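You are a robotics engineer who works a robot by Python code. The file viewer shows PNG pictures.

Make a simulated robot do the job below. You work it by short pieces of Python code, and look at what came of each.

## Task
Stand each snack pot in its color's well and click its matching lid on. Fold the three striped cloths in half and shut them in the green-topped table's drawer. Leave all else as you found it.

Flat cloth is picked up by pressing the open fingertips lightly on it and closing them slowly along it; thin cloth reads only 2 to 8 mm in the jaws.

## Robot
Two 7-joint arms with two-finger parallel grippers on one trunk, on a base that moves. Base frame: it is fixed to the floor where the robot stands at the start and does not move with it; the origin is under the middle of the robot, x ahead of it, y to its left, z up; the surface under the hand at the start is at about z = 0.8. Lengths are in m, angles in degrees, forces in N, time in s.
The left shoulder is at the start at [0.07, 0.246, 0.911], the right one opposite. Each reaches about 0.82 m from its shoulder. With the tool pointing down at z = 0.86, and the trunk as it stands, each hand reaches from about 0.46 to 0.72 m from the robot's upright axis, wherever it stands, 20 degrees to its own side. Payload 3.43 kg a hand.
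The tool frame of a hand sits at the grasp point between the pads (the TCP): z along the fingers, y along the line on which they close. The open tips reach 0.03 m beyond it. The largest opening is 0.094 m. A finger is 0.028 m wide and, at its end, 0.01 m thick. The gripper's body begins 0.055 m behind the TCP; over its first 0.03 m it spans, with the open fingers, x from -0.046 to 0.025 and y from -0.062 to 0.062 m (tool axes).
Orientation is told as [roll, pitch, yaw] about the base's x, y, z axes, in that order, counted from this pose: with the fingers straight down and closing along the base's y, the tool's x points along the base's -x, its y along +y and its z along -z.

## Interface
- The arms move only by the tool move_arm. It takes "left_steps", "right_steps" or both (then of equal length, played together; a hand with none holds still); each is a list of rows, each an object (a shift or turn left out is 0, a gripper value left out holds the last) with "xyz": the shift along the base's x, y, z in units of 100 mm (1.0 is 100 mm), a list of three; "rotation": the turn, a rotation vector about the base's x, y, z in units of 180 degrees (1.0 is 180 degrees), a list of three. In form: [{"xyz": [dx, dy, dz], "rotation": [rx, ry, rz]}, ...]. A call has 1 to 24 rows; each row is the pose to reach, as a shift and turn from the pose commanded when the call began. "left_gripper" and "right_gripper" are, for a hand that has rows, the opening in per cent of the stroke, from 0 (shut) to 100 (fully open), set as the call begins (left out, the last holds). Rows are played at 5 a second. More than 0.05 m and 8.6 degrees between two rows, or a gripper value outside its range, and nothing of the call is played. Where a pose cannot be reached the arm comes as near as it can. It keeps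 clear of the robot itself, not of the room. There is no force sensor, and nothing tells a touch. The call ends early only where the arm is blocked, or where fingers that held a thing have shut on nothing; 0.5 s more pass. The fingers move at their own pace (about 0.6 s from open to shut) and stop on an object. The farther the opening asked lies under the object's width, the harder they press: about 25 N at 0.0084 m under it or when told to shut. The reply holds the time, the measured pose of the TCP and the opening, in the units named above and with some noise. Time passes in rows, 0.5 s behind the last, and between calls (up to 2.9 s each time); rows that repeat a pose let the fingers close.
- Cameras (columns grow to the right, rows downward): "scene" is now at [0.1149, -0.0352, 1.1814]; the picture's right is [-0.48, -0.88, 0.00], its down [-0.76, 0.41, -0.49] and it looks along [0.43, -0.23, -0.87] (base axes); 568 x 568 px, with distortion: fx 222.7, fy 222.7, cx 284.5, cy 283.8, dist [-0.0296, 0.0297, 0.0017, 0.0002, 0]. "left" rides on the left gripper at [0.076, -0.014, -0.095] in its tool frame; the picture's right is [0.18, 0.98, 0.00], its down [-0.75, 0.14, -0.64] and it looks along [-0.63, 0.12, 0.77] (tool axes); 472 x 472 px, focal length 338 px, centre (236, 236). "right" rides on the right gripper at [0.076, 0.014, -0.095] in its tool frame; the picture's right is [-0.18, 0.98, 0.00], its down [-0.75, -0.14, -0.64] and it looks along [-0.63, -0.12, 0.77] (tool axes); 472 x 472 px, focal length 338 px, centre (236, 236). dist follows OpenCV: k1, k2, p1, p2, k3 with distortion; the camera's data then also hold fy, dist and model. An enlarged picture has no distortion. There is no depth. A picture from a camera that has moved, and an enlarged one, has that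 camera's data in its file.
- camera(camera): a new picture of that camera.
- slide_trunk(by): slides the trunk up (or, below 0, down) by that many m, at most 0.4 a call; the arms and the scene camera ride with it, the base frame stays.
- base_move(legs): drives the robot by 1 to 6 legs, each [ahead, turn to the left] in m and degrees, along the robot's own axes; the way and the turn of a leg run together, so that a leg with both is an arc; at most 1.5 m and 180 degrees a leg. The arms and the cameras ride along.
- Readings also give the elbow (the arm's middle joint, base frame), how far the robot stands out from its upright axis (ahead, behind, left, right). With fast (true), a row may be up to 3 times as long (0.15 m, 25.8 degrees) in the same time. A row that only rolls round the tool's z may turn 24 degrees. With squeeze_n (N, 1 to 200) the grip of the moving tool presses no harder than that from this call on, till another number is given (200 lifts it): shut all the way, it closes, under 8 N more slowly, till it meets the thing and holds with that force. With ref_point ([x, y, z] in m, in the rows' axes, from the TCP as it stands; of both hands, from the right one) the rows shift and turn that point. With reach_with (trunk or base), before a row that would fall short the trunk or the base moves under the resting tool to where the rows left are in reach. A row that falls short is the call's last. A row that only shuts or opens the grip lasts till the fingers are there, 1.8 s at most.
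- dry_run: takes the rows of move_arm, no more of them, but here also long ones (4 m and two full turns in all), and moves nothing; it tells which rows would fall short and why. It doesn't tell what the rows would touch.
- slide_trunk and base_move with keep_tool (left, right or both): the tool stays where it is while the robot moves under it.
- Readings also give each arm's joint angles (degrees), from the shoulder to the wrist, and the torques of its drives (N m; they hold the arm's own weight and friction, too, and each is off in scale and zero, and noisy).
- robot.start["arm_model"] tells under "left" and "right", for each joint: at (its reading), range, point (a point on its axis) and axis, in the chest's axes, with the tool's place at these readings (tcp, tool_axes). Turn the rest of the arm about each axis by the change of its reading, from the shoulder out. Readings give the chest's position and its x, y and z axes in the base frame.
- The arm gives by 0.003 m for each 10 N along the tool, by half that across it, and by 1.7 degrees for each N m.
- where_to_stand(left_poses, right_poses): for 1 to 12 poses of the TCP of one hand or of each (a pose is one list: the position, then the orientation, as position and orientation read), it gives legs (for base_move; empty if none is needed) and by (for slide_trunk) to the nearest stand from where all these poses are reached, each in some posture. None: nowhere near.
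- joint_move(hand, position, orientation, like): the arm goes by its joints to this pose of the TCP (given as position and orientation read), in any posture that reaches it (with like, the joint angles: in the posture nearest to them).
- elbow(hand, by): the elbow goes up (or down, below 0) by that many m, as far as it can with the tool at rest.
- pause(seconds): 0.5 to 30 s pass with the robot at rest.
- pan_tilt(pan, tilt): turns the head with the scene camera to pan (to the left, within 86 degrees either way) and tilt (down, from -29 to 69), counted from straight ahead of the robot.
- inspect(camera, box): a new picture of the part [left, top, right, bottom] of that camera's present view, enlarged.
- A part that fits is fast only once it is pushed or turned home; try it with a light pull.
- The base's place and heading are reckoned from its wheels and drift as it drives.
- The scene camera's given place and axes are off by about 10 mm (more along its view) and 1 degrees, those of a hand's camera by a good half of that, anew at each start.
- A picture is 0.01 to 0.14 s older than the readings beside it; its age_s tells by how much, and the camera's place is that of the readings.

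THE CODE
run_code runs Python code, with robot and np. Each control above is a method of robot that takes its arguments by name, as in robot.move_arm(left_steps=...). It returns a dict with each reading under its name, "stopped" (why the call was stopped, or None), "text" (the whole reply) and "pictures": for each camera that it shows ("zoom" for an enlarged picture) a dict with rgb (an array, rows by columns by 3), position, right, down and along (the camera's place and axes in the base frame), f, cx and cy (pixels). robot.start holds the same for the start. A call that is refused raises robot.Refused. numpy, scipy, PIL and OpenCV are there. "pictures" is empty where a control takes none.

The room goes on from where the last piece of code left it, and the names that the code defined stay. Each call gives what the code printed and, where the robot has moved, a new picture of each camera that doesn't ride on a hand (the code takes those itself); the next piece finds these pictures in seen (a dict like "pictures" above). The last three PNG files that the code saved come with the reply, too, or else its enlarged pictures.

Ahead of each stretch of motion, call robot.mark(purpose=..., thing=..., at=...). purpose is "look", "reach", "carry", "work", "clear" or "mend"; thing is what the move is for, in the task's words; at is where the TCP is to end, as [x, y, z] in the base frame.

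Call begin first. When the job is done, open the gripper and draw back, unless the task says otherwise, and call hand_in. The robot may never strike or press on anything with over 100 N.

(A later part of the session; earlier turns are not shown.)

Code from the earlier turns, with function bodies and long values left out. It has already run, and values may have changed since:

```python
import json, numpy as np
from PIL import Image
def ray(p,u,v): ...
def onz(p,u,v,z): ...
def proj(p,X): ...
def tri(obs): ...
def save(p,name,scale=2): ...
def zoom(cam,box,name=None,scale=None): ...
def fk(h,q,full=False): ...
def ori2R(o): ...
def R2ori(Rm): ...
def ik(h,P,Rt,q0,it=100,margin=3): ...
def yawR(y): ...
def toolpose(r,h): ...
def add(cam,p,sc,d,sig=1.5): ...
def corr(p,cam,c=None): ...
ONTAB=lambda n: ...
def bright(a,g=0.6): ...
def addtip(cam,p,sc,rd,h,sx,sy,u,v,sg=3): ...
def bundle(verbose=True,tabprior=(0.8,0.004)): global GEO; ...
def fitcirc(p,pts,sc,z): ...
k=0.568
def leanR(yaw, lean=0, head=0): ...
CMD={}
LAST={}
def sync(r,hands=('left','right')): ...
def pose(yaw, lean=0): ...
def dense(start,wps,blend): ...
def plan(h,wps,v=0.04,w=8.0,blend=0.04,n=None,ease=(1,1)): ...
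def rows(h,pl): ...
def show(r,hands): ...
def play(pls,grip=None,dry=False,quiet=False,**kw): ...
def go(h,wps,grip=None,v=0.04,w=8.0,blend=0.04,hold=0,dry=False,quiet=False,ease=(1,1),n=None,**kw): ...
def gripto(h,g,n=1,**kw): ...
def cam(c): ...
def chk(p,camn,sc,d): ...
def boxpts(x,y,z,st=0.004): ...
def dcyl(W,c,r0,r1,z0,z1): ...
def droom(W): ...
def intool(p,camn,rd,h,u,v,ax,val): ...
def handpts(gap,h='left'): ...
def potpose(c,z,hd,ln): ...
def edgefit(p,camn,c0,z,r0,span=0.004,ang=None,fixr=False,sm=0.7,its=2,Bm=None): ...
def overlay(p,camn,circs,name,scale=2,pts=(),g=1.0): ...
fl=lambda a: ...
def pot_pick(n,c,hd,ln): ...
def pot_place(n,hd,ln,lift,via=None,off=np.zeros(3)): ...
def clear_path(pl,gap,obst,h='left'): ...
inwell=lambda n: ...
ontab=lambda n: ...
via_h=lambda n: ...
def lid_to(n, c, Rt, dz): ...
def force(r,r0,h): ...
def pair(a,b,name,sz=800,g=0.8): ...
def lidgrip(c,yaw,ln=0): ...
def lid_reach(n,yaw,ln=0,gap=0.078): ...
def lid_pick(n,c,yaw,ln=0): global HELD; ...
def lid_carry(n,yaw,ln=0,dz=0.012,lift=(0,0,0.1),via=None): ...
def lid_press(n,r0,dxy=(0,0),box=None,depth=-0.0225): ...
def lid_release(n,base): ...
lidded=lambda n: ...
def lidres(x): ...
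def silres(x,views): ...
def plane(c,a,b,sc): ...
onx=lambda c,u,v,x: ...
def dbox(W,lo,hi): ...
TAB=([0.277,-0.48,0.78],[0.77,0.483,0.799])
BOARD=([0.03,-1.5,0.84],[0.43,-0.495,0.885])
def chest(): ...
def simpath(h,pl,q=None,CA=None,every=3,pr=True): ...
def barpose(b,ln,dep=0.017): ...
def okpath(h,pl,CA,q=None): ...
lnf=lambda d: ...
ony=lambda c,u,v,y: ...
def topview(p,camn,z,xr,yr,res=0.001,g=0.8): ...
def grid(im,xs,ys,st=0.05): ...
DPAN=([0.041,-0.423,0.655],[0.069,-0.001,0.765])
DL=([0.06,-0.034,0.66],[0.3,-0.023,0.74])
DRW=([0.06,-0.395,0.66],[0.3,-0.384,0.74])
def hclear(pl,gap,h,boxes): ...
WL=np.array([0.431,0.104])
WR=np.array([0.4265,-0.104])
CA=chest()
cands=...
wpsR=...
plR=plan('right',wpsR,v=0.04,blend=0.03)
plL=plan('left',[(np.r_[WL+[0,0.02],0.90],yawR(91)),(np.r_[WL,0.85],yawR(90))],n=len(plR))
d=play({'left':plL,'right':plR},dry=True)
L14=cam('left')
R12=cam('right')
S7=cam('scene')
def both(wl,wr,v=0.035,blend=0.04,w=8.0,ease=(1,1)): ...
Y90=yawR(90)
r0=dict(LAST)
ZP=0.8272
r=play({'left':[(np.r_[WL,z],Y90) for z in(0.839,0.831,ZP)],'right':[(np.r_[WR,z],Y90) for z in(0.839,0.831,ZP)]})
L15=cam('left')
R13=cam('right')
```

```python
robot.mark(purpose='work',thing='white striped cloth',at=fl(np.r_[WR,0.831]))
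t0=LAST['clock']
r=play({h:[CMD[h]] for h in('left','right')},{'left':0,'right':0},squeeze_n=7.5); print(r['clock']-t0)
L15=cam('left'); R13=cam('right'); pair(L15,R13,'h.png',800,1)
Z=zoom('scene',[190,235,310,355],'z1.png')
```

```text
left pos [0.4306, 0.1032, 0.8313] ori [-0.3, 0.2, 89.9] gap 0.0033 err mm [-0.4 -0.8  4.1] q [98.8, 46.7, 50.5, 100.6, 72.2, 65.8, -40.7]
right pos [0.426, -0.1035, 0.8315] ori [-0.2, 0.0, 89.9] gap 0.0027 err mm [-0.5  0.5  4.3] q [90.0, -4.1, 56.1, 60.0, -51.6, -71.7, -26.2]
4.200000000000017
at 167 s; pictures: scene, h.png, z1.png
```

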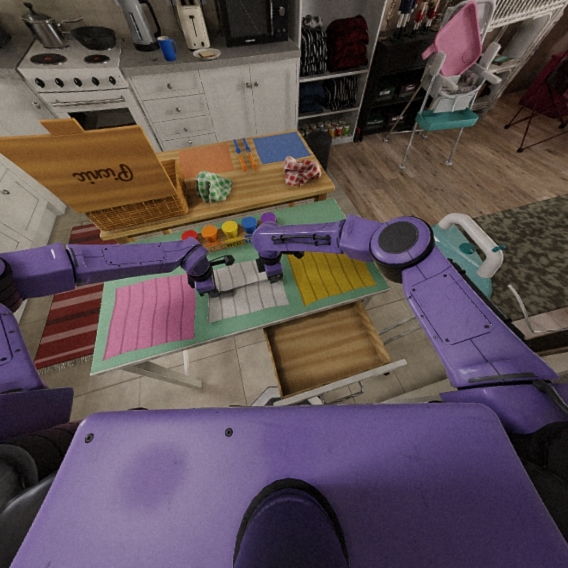

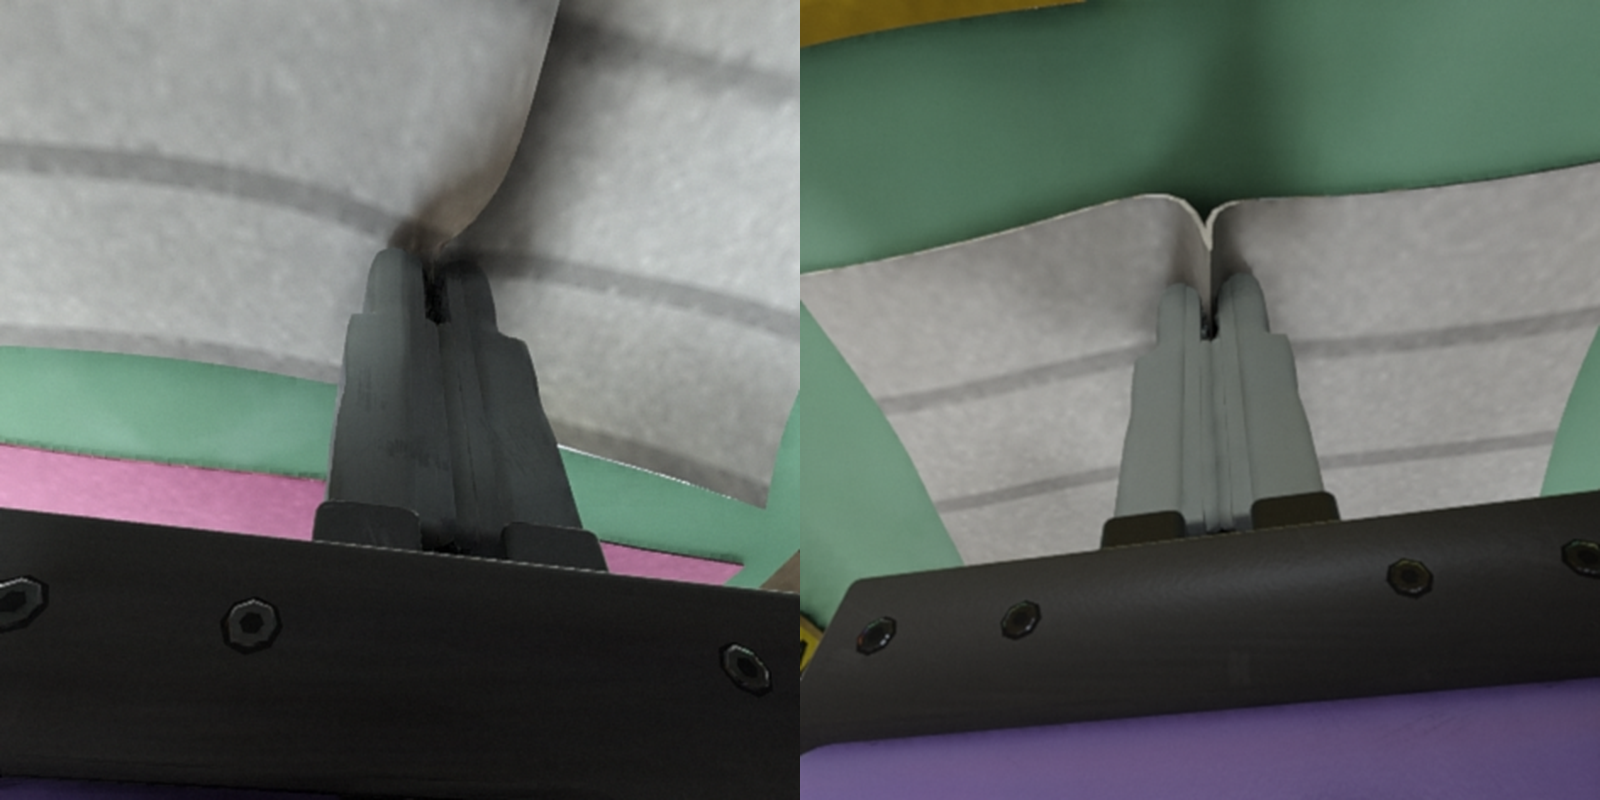

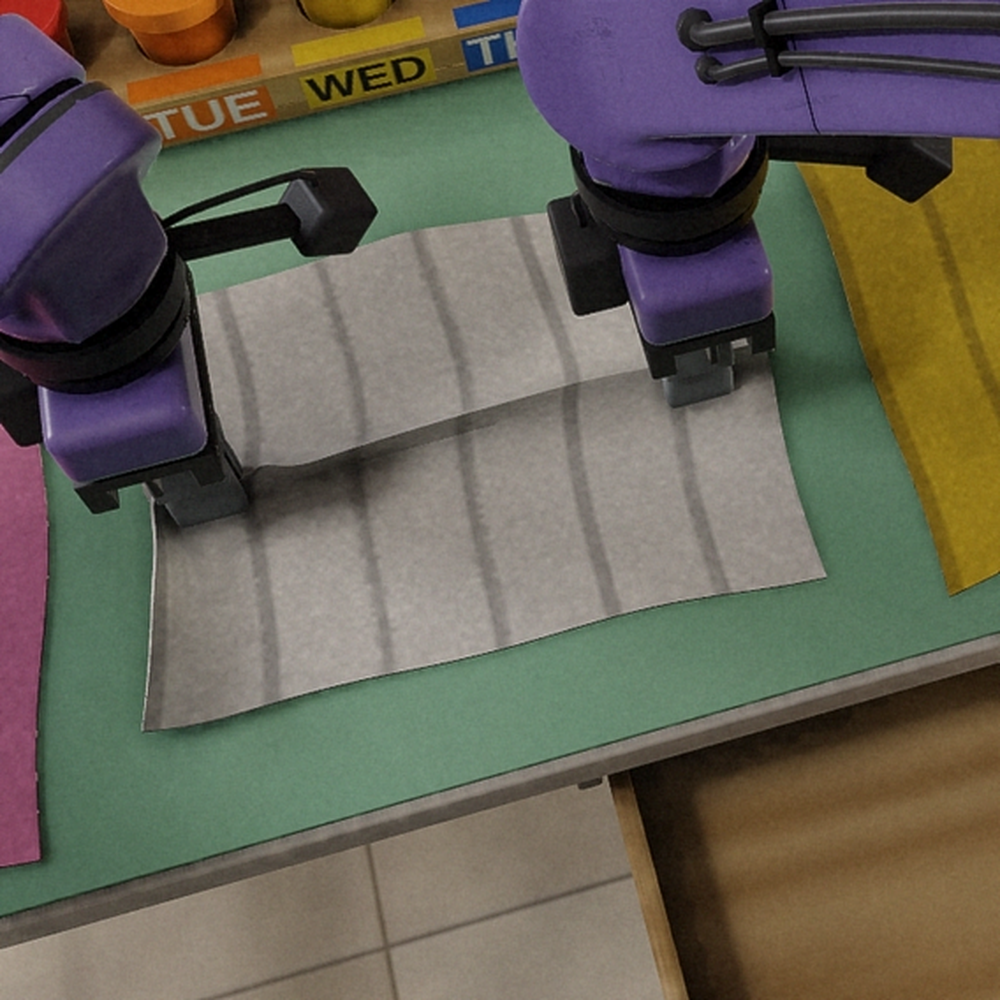

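```python
im,xs,ys=topview(Z,'scene',0.8003,(0.28,0.58),(-0.18,0.18),0.0005); Image.fromarray(grid(im,xs,ys)).save('t.png')
robot.mark(purpose='work',thing='white striped cloth',at=[0.41,-0.106,0.965])
pls=both([(np.r_[WL,0.90],Y90),([0.412,0.104,0.965],Y90)],[(np.r_[WR,0.90],Y90),([0.412,-0.105,0.965],Y90)],v=0.022)
r=play(pls,{'left':0,'right':0},squeeze_n=25)
L15=cam('left'); R13=cam('right'); pair(L15,R13,'h.png',800,1)
Z=zoom('scene',[185,215,315,345],'z1.png')
```

```text
left pos [0.4115, 0.1039, 0.9666] ori [0.2, 0.3, 90.0] gap 0.0029 err mm [-0.5 -0.1  1.6] q [118.5, 54.1, 51.4, 113.1, 76.2, 83.2, -46.9]
right pos [0.4117, -0.1046, 0.9662] ori [-0.2, -0.2, 89.9] gap 0.0025 err mm [-0.3  0.4  1.2] q [106.8, 3.5, 62.0, 75.6, -42.0, -82.1, -18.5]
at 169 s; pictures: scene, t.png, h.png, z1.png
```

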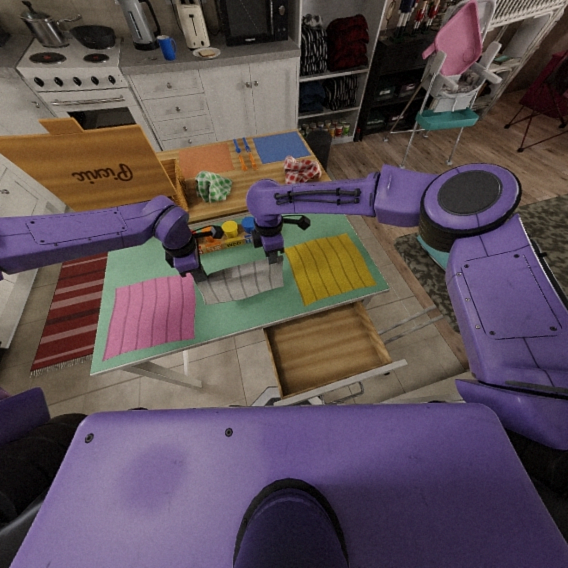

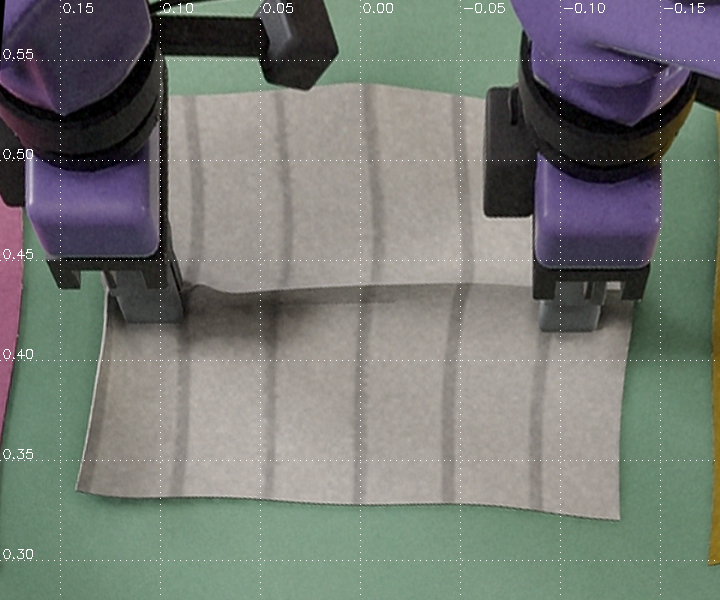

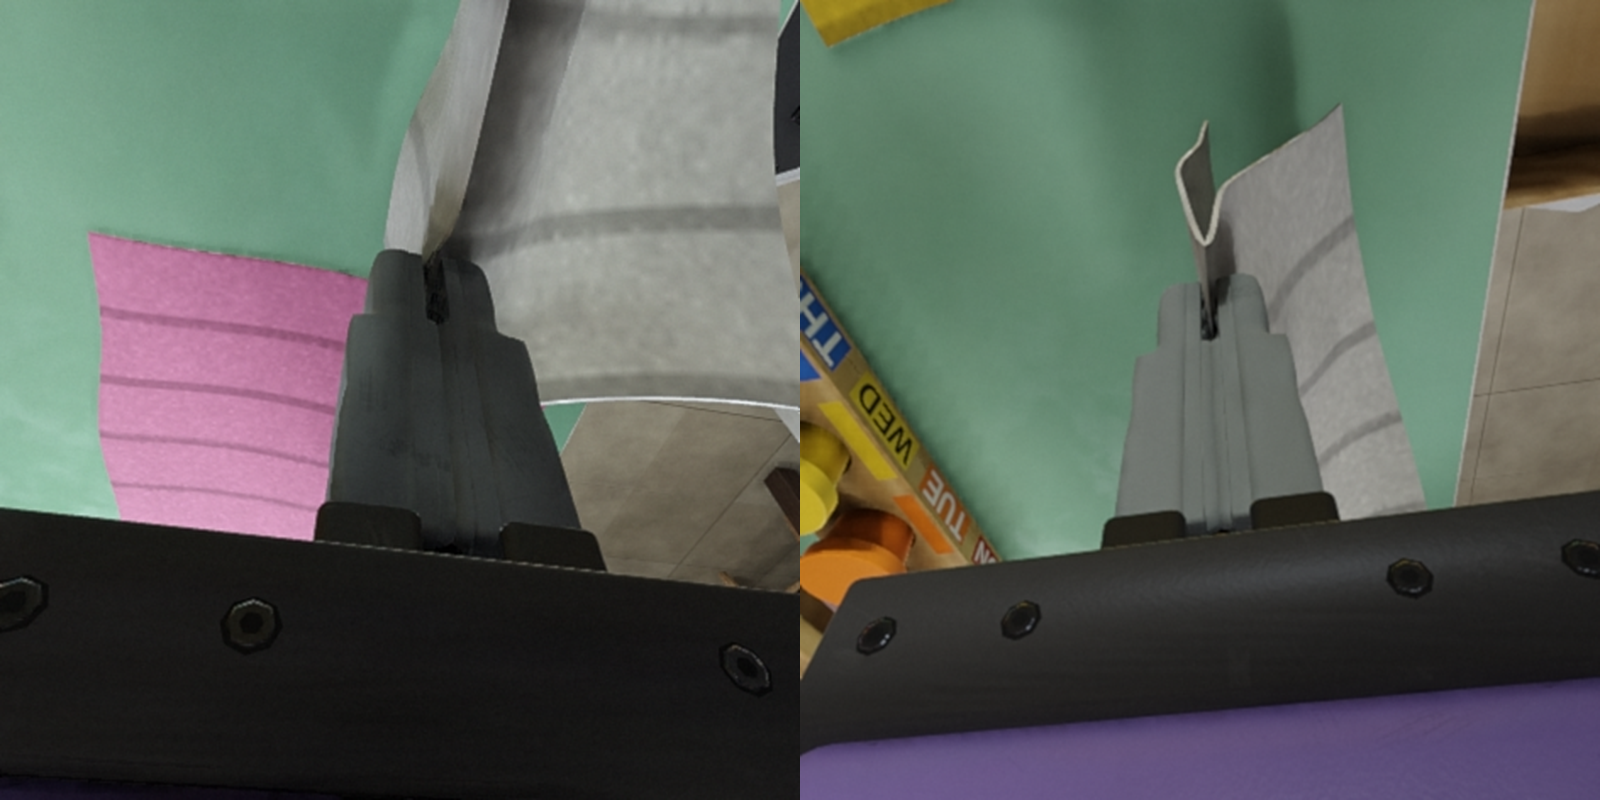

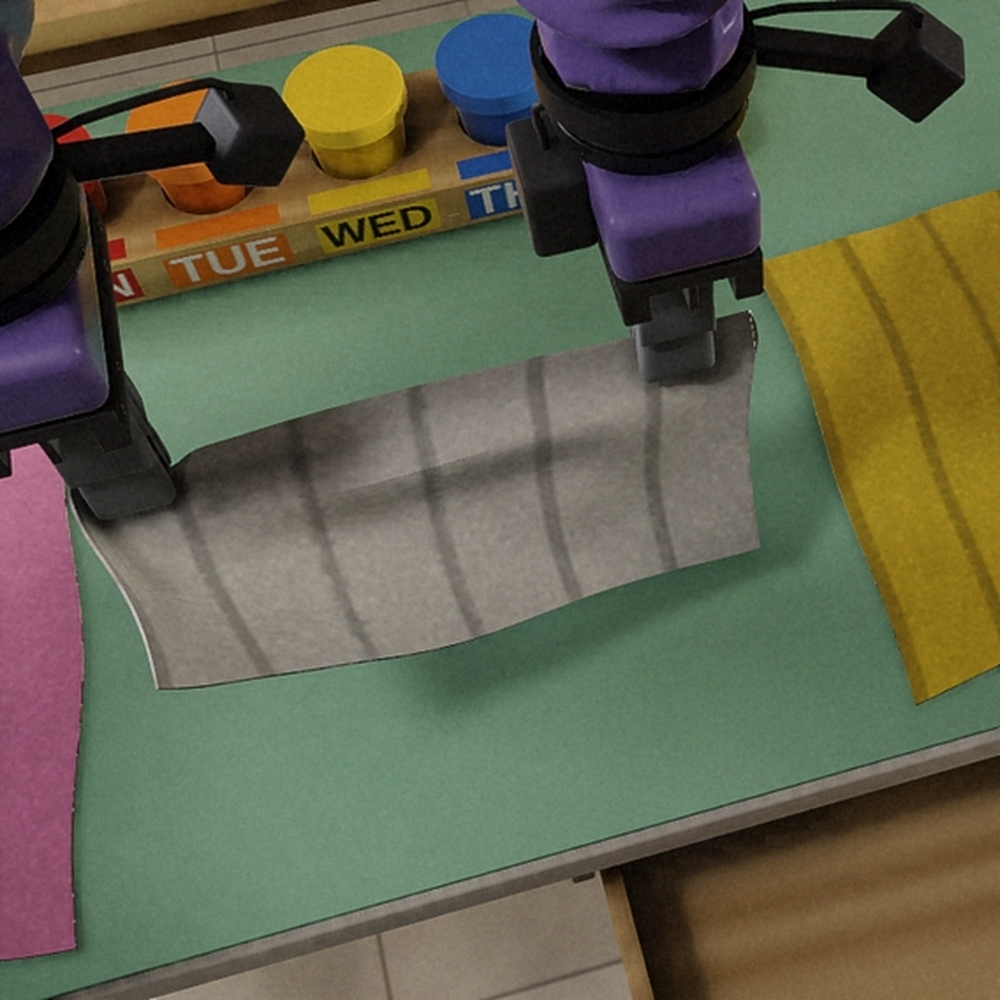

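```python
print('near flap R corner',tri([(corr(R13,'right'),540*.59,104*.59),(corr(Z,'scene'),759*k,547*k)]))
def tp(x,y,z,ln): 
    Rt=leanR(90,ln,0); return np.array([x,y,z])-0.03*Rt[:,2],Rt
HS=0.1045; YD=-0.209
def two(seq,hs=None,**kw):
    hs=hs or HS
    return both([tp(x,y+hs,z,ln) for x,y,z,ln in seq],[tp(x,y-hs,z,ln) for x,y,z,ln in seq],**kw)
seq=[(0.33,-0.10,0.94,8),(0.245,YD,0.925,22),(0.25,YD,0.805,40)]
lay=[(0.232,YD,0.775,40),(0.19,YD,0.735,28),(0.155,YD,0.697,12)]
pls=two(seq+lay,v=0.01)
for h in pls: print(h,hclear(pls[h],0.004,h,[DPAN,TAB,DL,DRW,BOARD])); simpath(h,pls[h],pr=False)
d=play(two(seq+lay),dry=True)
if 'every row' in d['text']:
    robot.mark(purpose='carry',thing='white striped cloth',at=fl(tp(0.155,YD-HS,0.697,12)[0]))
    r=play(two(seq,v=0.032,blend=0.05))
    L15=cam('left'); R13=cam('right'); pair(L15,R13,'h.png',800,0.8)
    Z=zoom('scene',[240,265,400,425],'z1.png')
```

```text
near flap R corner (array([ 0.3639, -0.1272,  0.8492]), array([0.0033, 0.0033]))
left [4, 24, 36, 181, 280]
arm clear tab/board/iron/ctr [142. 331. 415. 386.]
right [4, 24, 226, 53, 71]
arm clear tab/board/iron/ctr [142.  72. 105.  74.]
dry 17 rows: every row is in reach
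left pos [0.2306, -0.1055, 0.83] ori [-39.8, 0.1, 89.9] gap 0.0028 err mm [-0.1 -1.   2. ] q [99.8, -14.0, 46.9, 113.0, 28.1, 94.8, 36.0]
right pos [0.2304, -0.3133, 0.829] ori [-39.9, -0.2, 90.0] gap 0.0025 err mm [-0.3  0.2  1. ] q [94.7, 65.9, 37.3, 133.6, -162.5, -55.4, 20.5]
at 175 s; pictures: scene, h.png, z1.png
```

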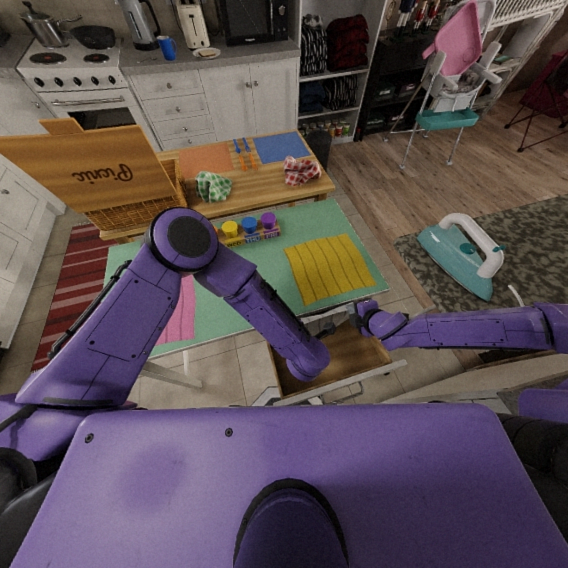

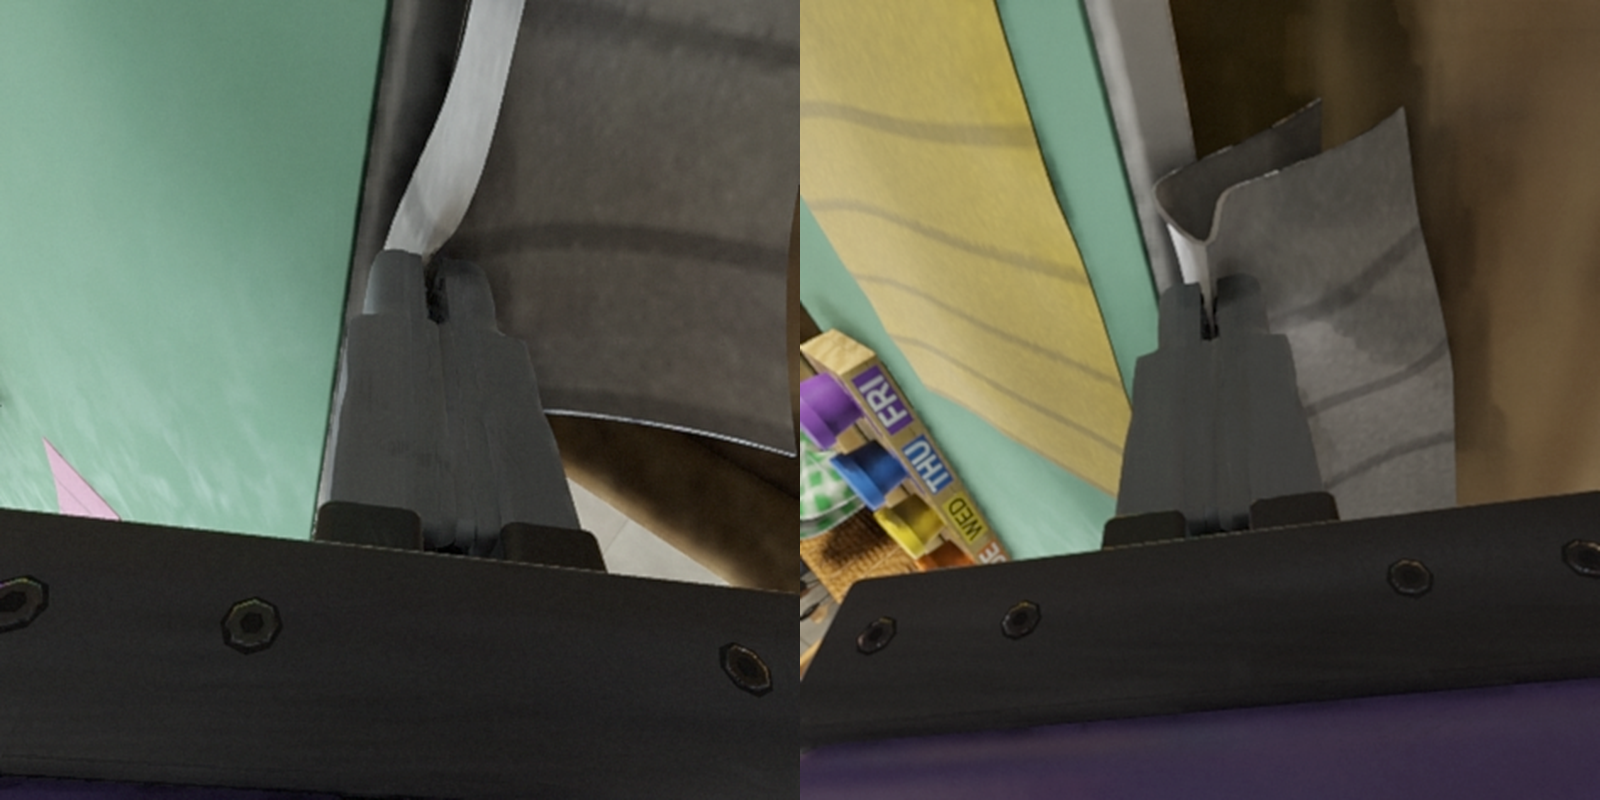

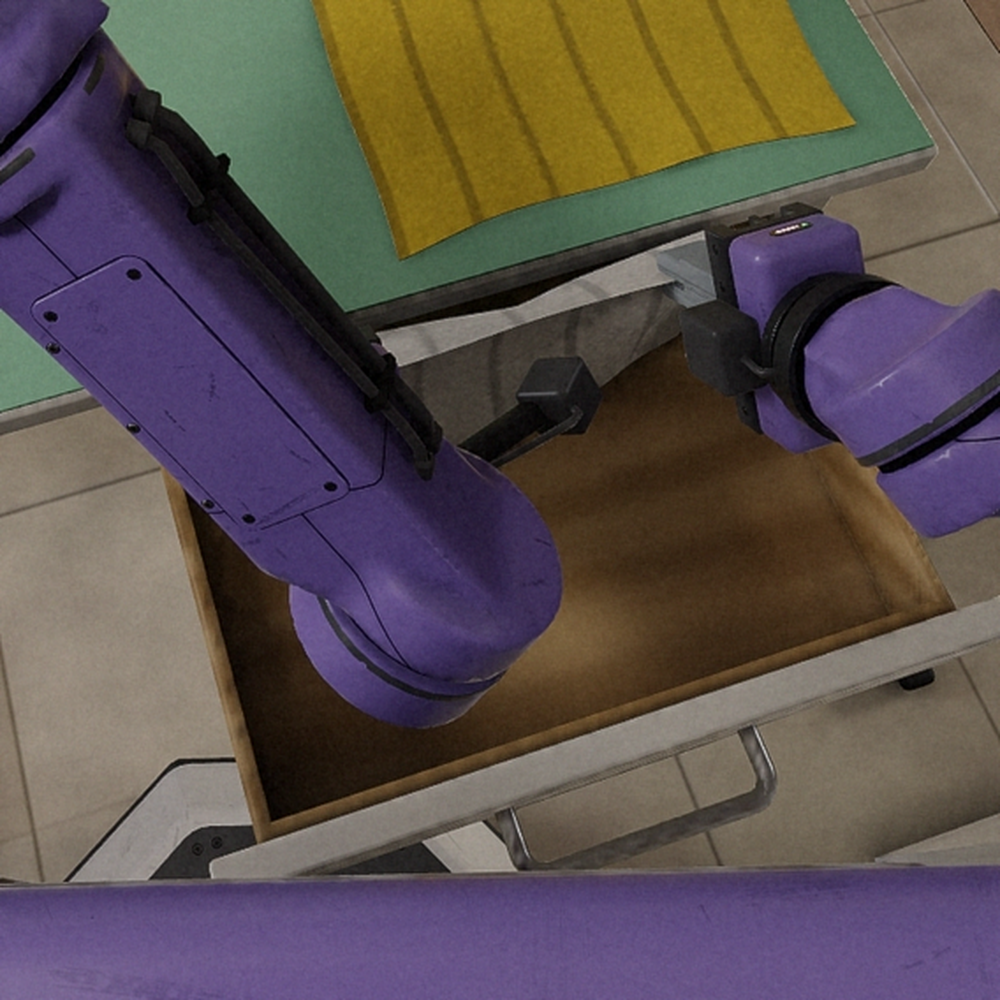

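```python
print(LAST['right_elbow'],LAST['left_elbow'])
cl=corr(L15,'left'); cr=corr(R13,'right')
print('left edge',[ony(cl,u*.59,v*.59,-0.073).round(3) for u,v in[(545,410),(650,420),(795,455)]])
print('left stripe',[ony(cl,u*.59,v*.59,-0.118).round(3) for u,v in[(460,255),(600,237),(790,255)]])
print('R near',[ony(cr,u*.59,v*.59,-0.342).round(3) for u,v in[(408,243),(425,190),(520,155),(603,108)]])
print('R far',[ony(cr,u*.59,v*.59,-0.345).round(3) for u,v in[(355,190),(420,150),(521,100)]])
Zl=zoom('left',[200,0,472,360]); Zr=zoom('right',[170,20,440,330]); pair(Zl,Zr,'h.png',900,0.5)
```

```text
[-0.034, -0.539, 1.178] [0.276, 0.058, 1.218]
left edge [array([ 0.221, -0.073,  0.772]), array([ 0.196, -0.073,  0.749]), array([ 0.157, -0.073,  0.725])]
left stripe [array([ 0.247, -0.118,  0.8  ]), array([ 0.232, -0.118,  0.752]), array([ 0.19 , -0.118,  0.699])]
R near [array([ 0.24 , -0.342,  0.813]), array([ 0.256, -0.342,  0.787]), array([ 0.243, -0.342,  0.76 ]), array([ 0.238, -0.342,  0.721])]
R far [array([ 0.27 , -0.345,  0.797]), array([ 0.271, -0.345,  0.769]), array([ 0.265, -0.345,  0.723])]
at 175 s; pictures: h.png
```

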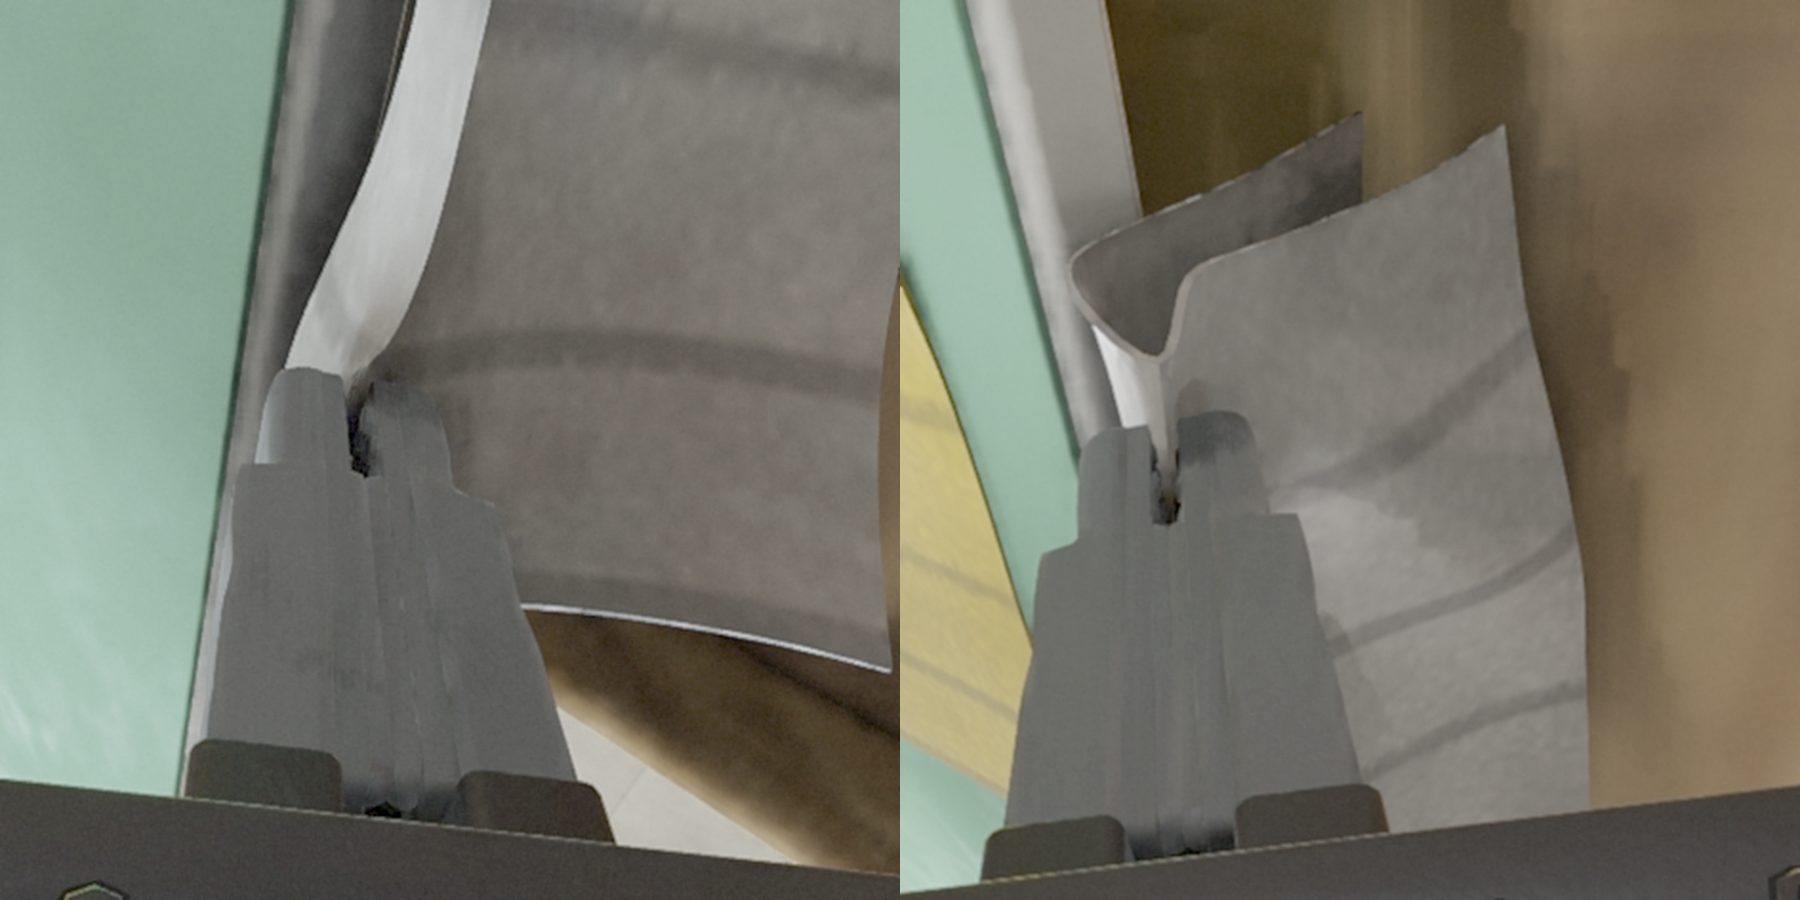

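```python
seq=[(0.19,YD,0.85,12),(0.125,YD,0.845,-12),(0.11,YD,0.79,-12)]
lay=[(0.125,YD,0.76,-10),(0.17,YD,0.72,-4),(0.205,YD,0.697,0)]
pls=two(seq+lay,v=0.01)
for h in pls: print(h,hclear(pls[h],0.004,h,[DPAN,TAB,DL,DRW,BOARD])); simpath(h,pls[h],pr=False)
d=play(two(seq+lay),dry=True)
if 'every row' in d['text']:
    robot.mark(purpose='carry',thing='white striped cloth',at=fl(tp(0.205,YD-HS,0.697,0)[0]))
    r=play(two(seq,v=0.028,blend=0.04))
    L15=cam('left'); R13=cam('right'); pair(L15,R13,'h.png',800,0.7)
    Z=zoom('scene',[240,265,400,425],'z1.png')
```

```text
left [38, 6, 49, 182, 280]
arm clear tab/board/iron/ctr [ 78. 332. 415. 400.]
right [38, 6, 237, 56, 71]
arm clear tab/board/iron/ctr [ 78. 109.  97. 173.]
dry 14 rows: every row is in reach
left pos [0.1159, -0.1052, 0.821] ori [11.7, 0.1, 89.9] gap 0.0028 err mm [-0.3 -0.7  1.7] q [82.0, 8.8, 63.7, 114.1, 60.6, 73.1, 11.6]
right pos [0.1155, -0.3128, 0.8205] ori [11.7, -0.1, 90.0] gap 0.0025 err mm [-0.7  0.7  1.2] q [111.6, 53.1, 28.4, 130.8, -81.3, -64.2, -17.3]
at 179 s; pictures: scene, h.png, z1.png
```

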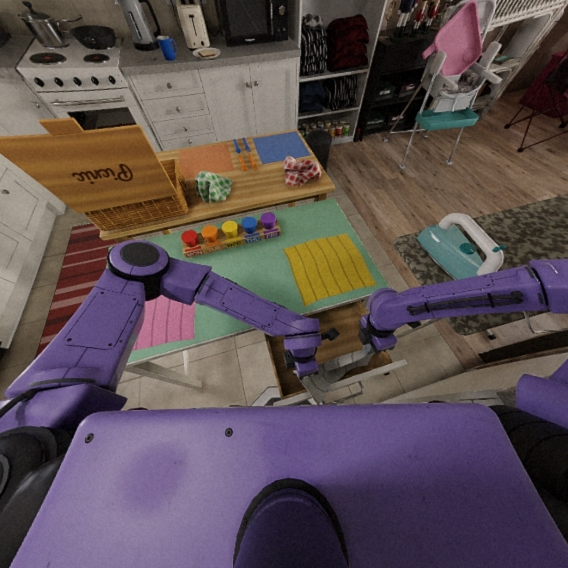

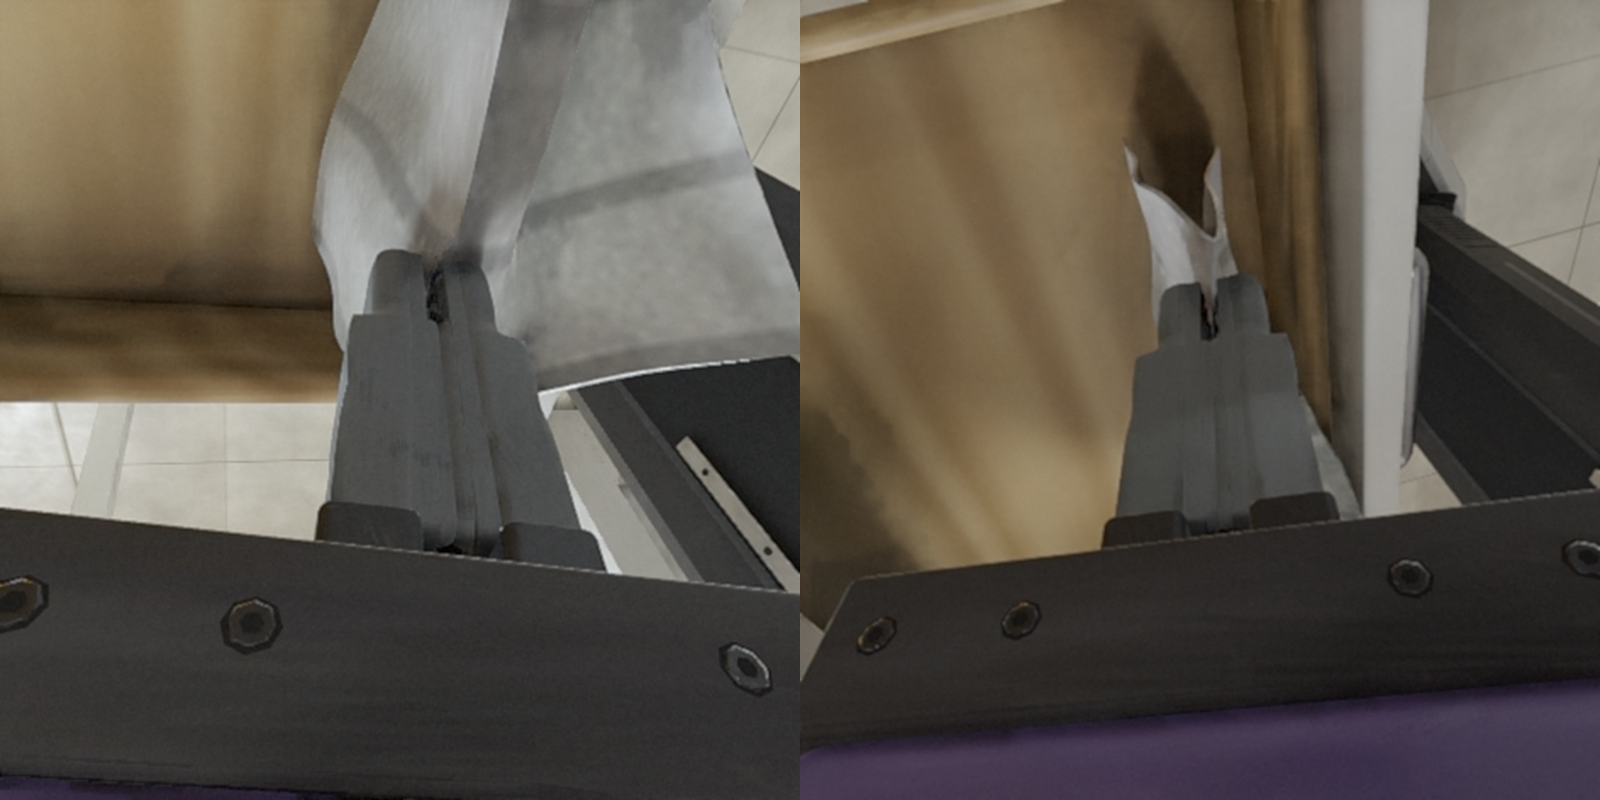

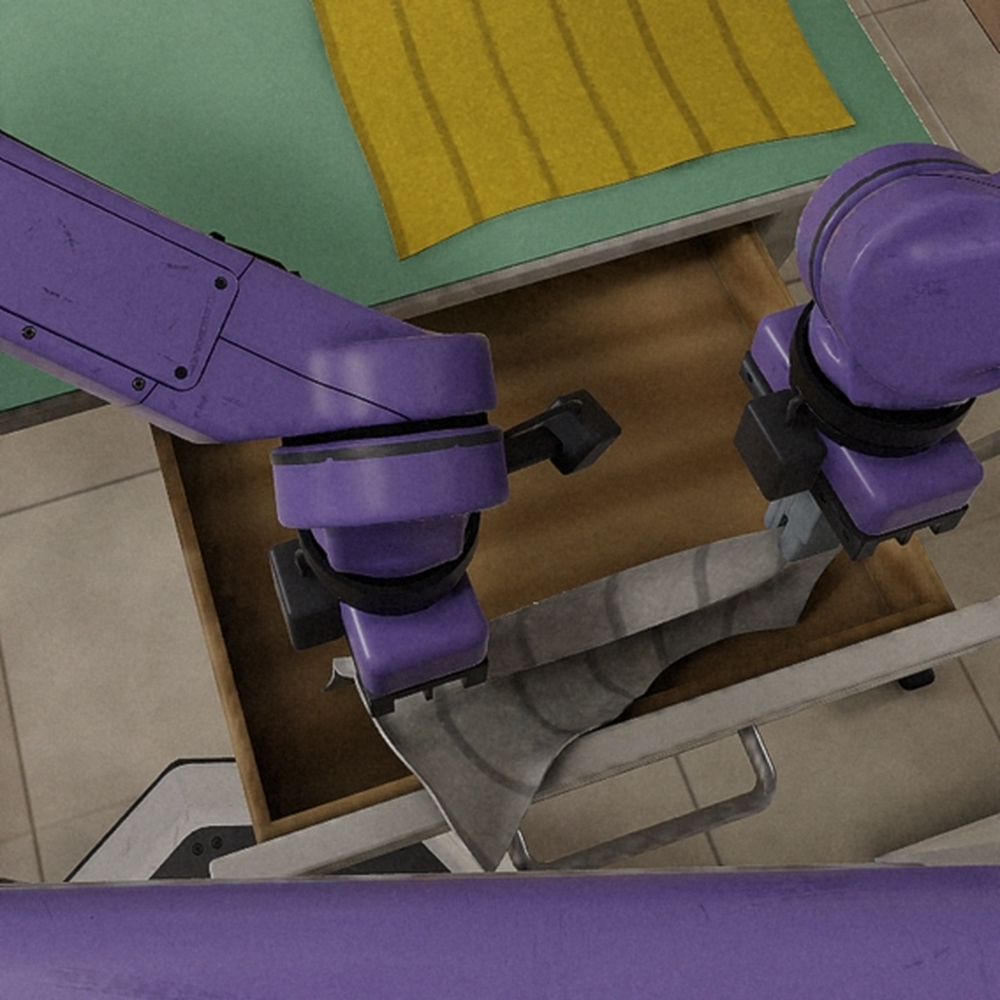

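```python
lay=[(0.098,YD,0.77,-12),(0.14,YD,0.752,-9),(0.182,YD,0.72,-3),(0.205,YD,0.697,0)]
d=play(two(lay),dry=True); assert 'every row' in d['text']
r0=dict(LAST)
r=play(two(lay,v=0.018,blend=0.012))
L15=cam('left'); R13=cam('right'); pair(L15,R13,'h.png',800,0.7)
Z=zoom('scene',[250,275,390,415],'z1.png')
```

```text
dry 6 rows: every row is in reach
left pos [0.2046, -0.1051, 0.7289] ori [-0.1, 0.2, 89.9] gap 0.0028 err mm [-0.4 -0.6  1.9] q [77.6, 6.1, 54.5, 98.1, 51.1, 66.4, 9.6]
right pos [0.2049, -0.3131, 0.7287] ori [0.1, -0.2, 89.8] gap 0.0025 err mm [-0.1  0.4  1.7] q [92.4, 41.2, 36.8, 109.5, -97.8, -48.1, -16.1]
at 181 s; pictures: scene, h.png, z1.png
```

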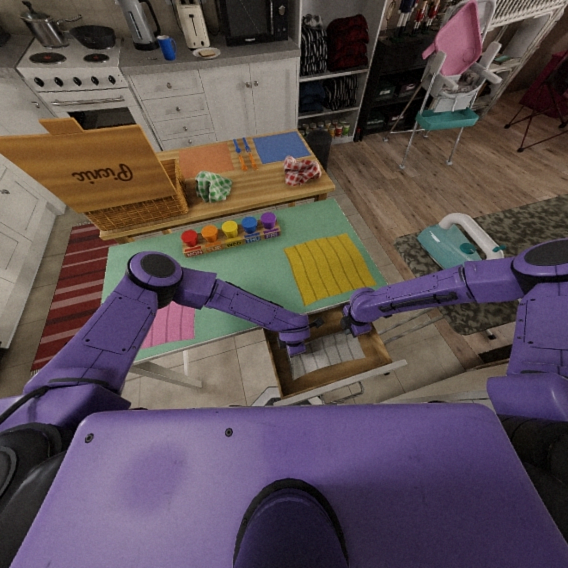

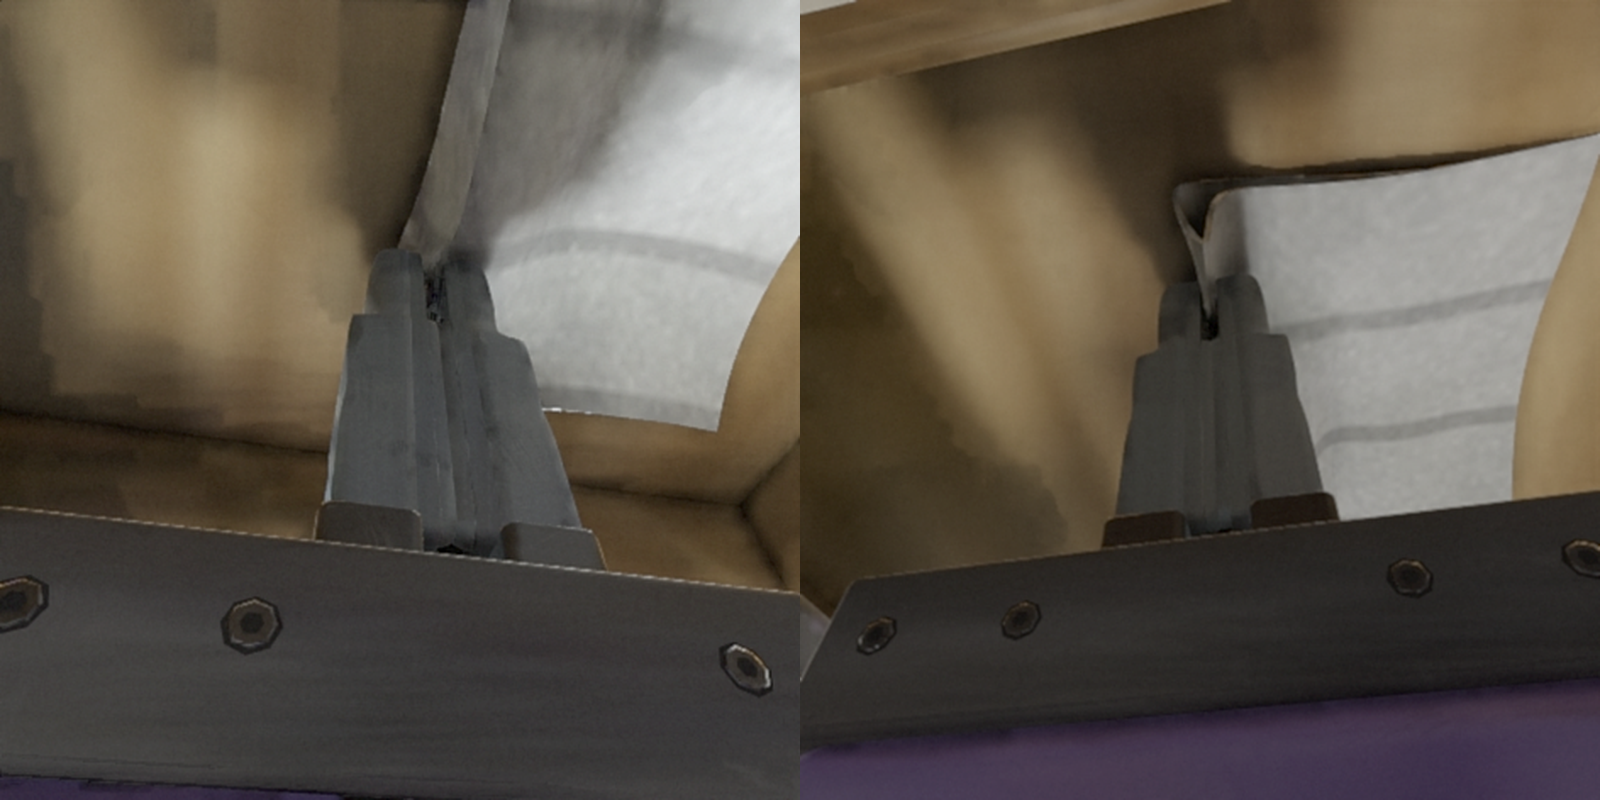

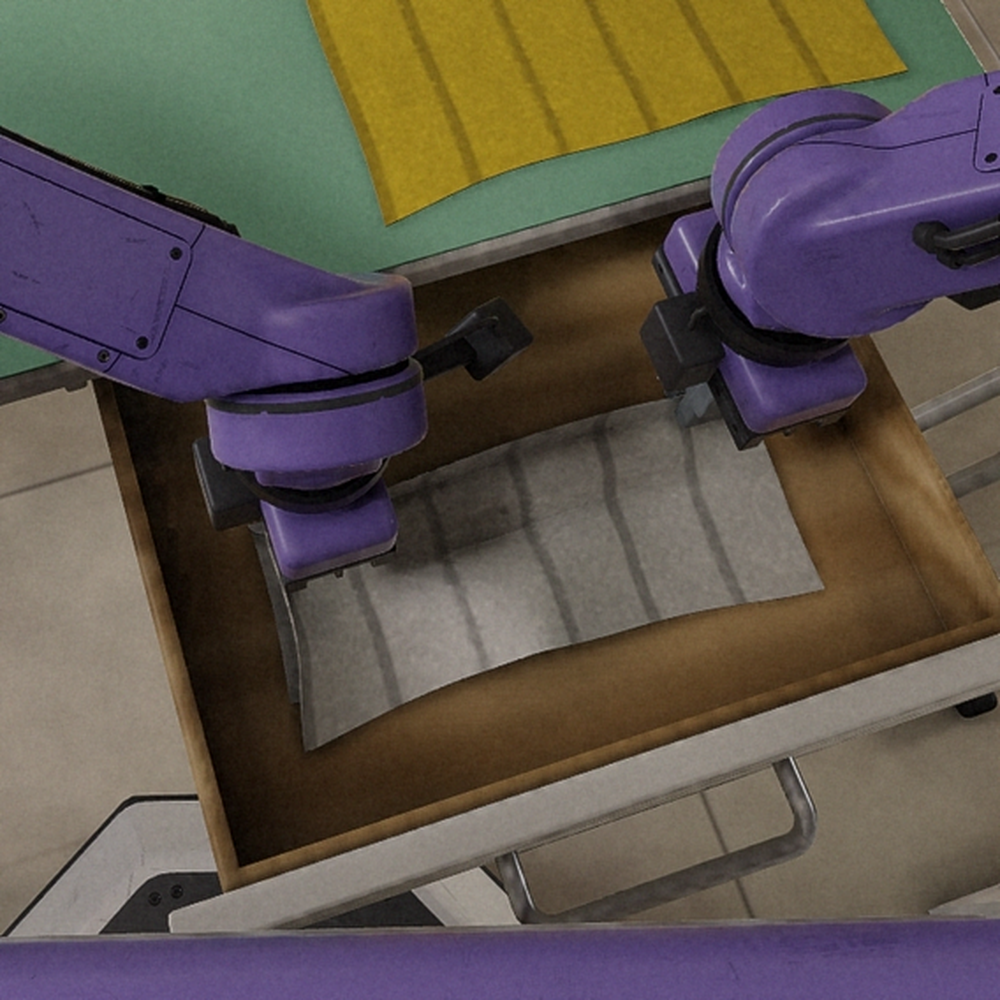

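```python
robot.mark(purpose='clear',thing='white striped cloth',at=fl(tp(0.195,YD-HS,0.83,0)[0]))
r=play({'left':[tp(0.207,YD+HS,0.693,0)]*2,'right':[tp(0.207,YD-HS,0.693,0)]*2},{'left':0.045,'right':0.045})
L15=cam('left'); R13=cam('right'); pair(L15,R13,'h0.png',800,0.7)
r=play(two([(0.207,YD,0.72,0),(0.203,YD,0.77,0)],v=0.02,blend=0.02))
L15=cam('left'); R13=cam('right'); pair(L15,R13,'h.png',800,0.7)
Z=zoom('scene',[250,275,390,415],'z1.png')
```

```text
left pos [0.2068, -0.1045, 0.7244] ori [-0.1, 0.1, 89.9] gap 0.0455 err mm [-0.2  0.   1.4] q [77.1, 6.1, 54.4, 97.2, 51.2, 66.0, 9.1]
right pos [0.207, -0.3142, 0.7241] ori [0.0, -0.2, 89.8] gap 0.0444 err mm [ 0.  -0.7  1.1] q [91.6, 40.7, 36.9, 108.4, -97.8, -47.5, -16.5]
left pos [0.2031, -0.1047, 0.8008] ori [-0.1, 0.1, 89.9] gap 0.0455 err mm [ 0.1 -0.2  0.8] q [86.4, 9.3, 58.8, 108.1, 55.2, 72.0, 9.2]
right pos [0.2023, -0.314, 0.8009] ori [0.0, -0.2, 89.8] gap 0.0444 err mm [-0.7 -0.5  0.9] q [104.8, 47.4, 35.5, 120.2, -90.1, -55.4, -17.0]
at 184 s; pictures: scene, h0.png, h.png, z1.png
```

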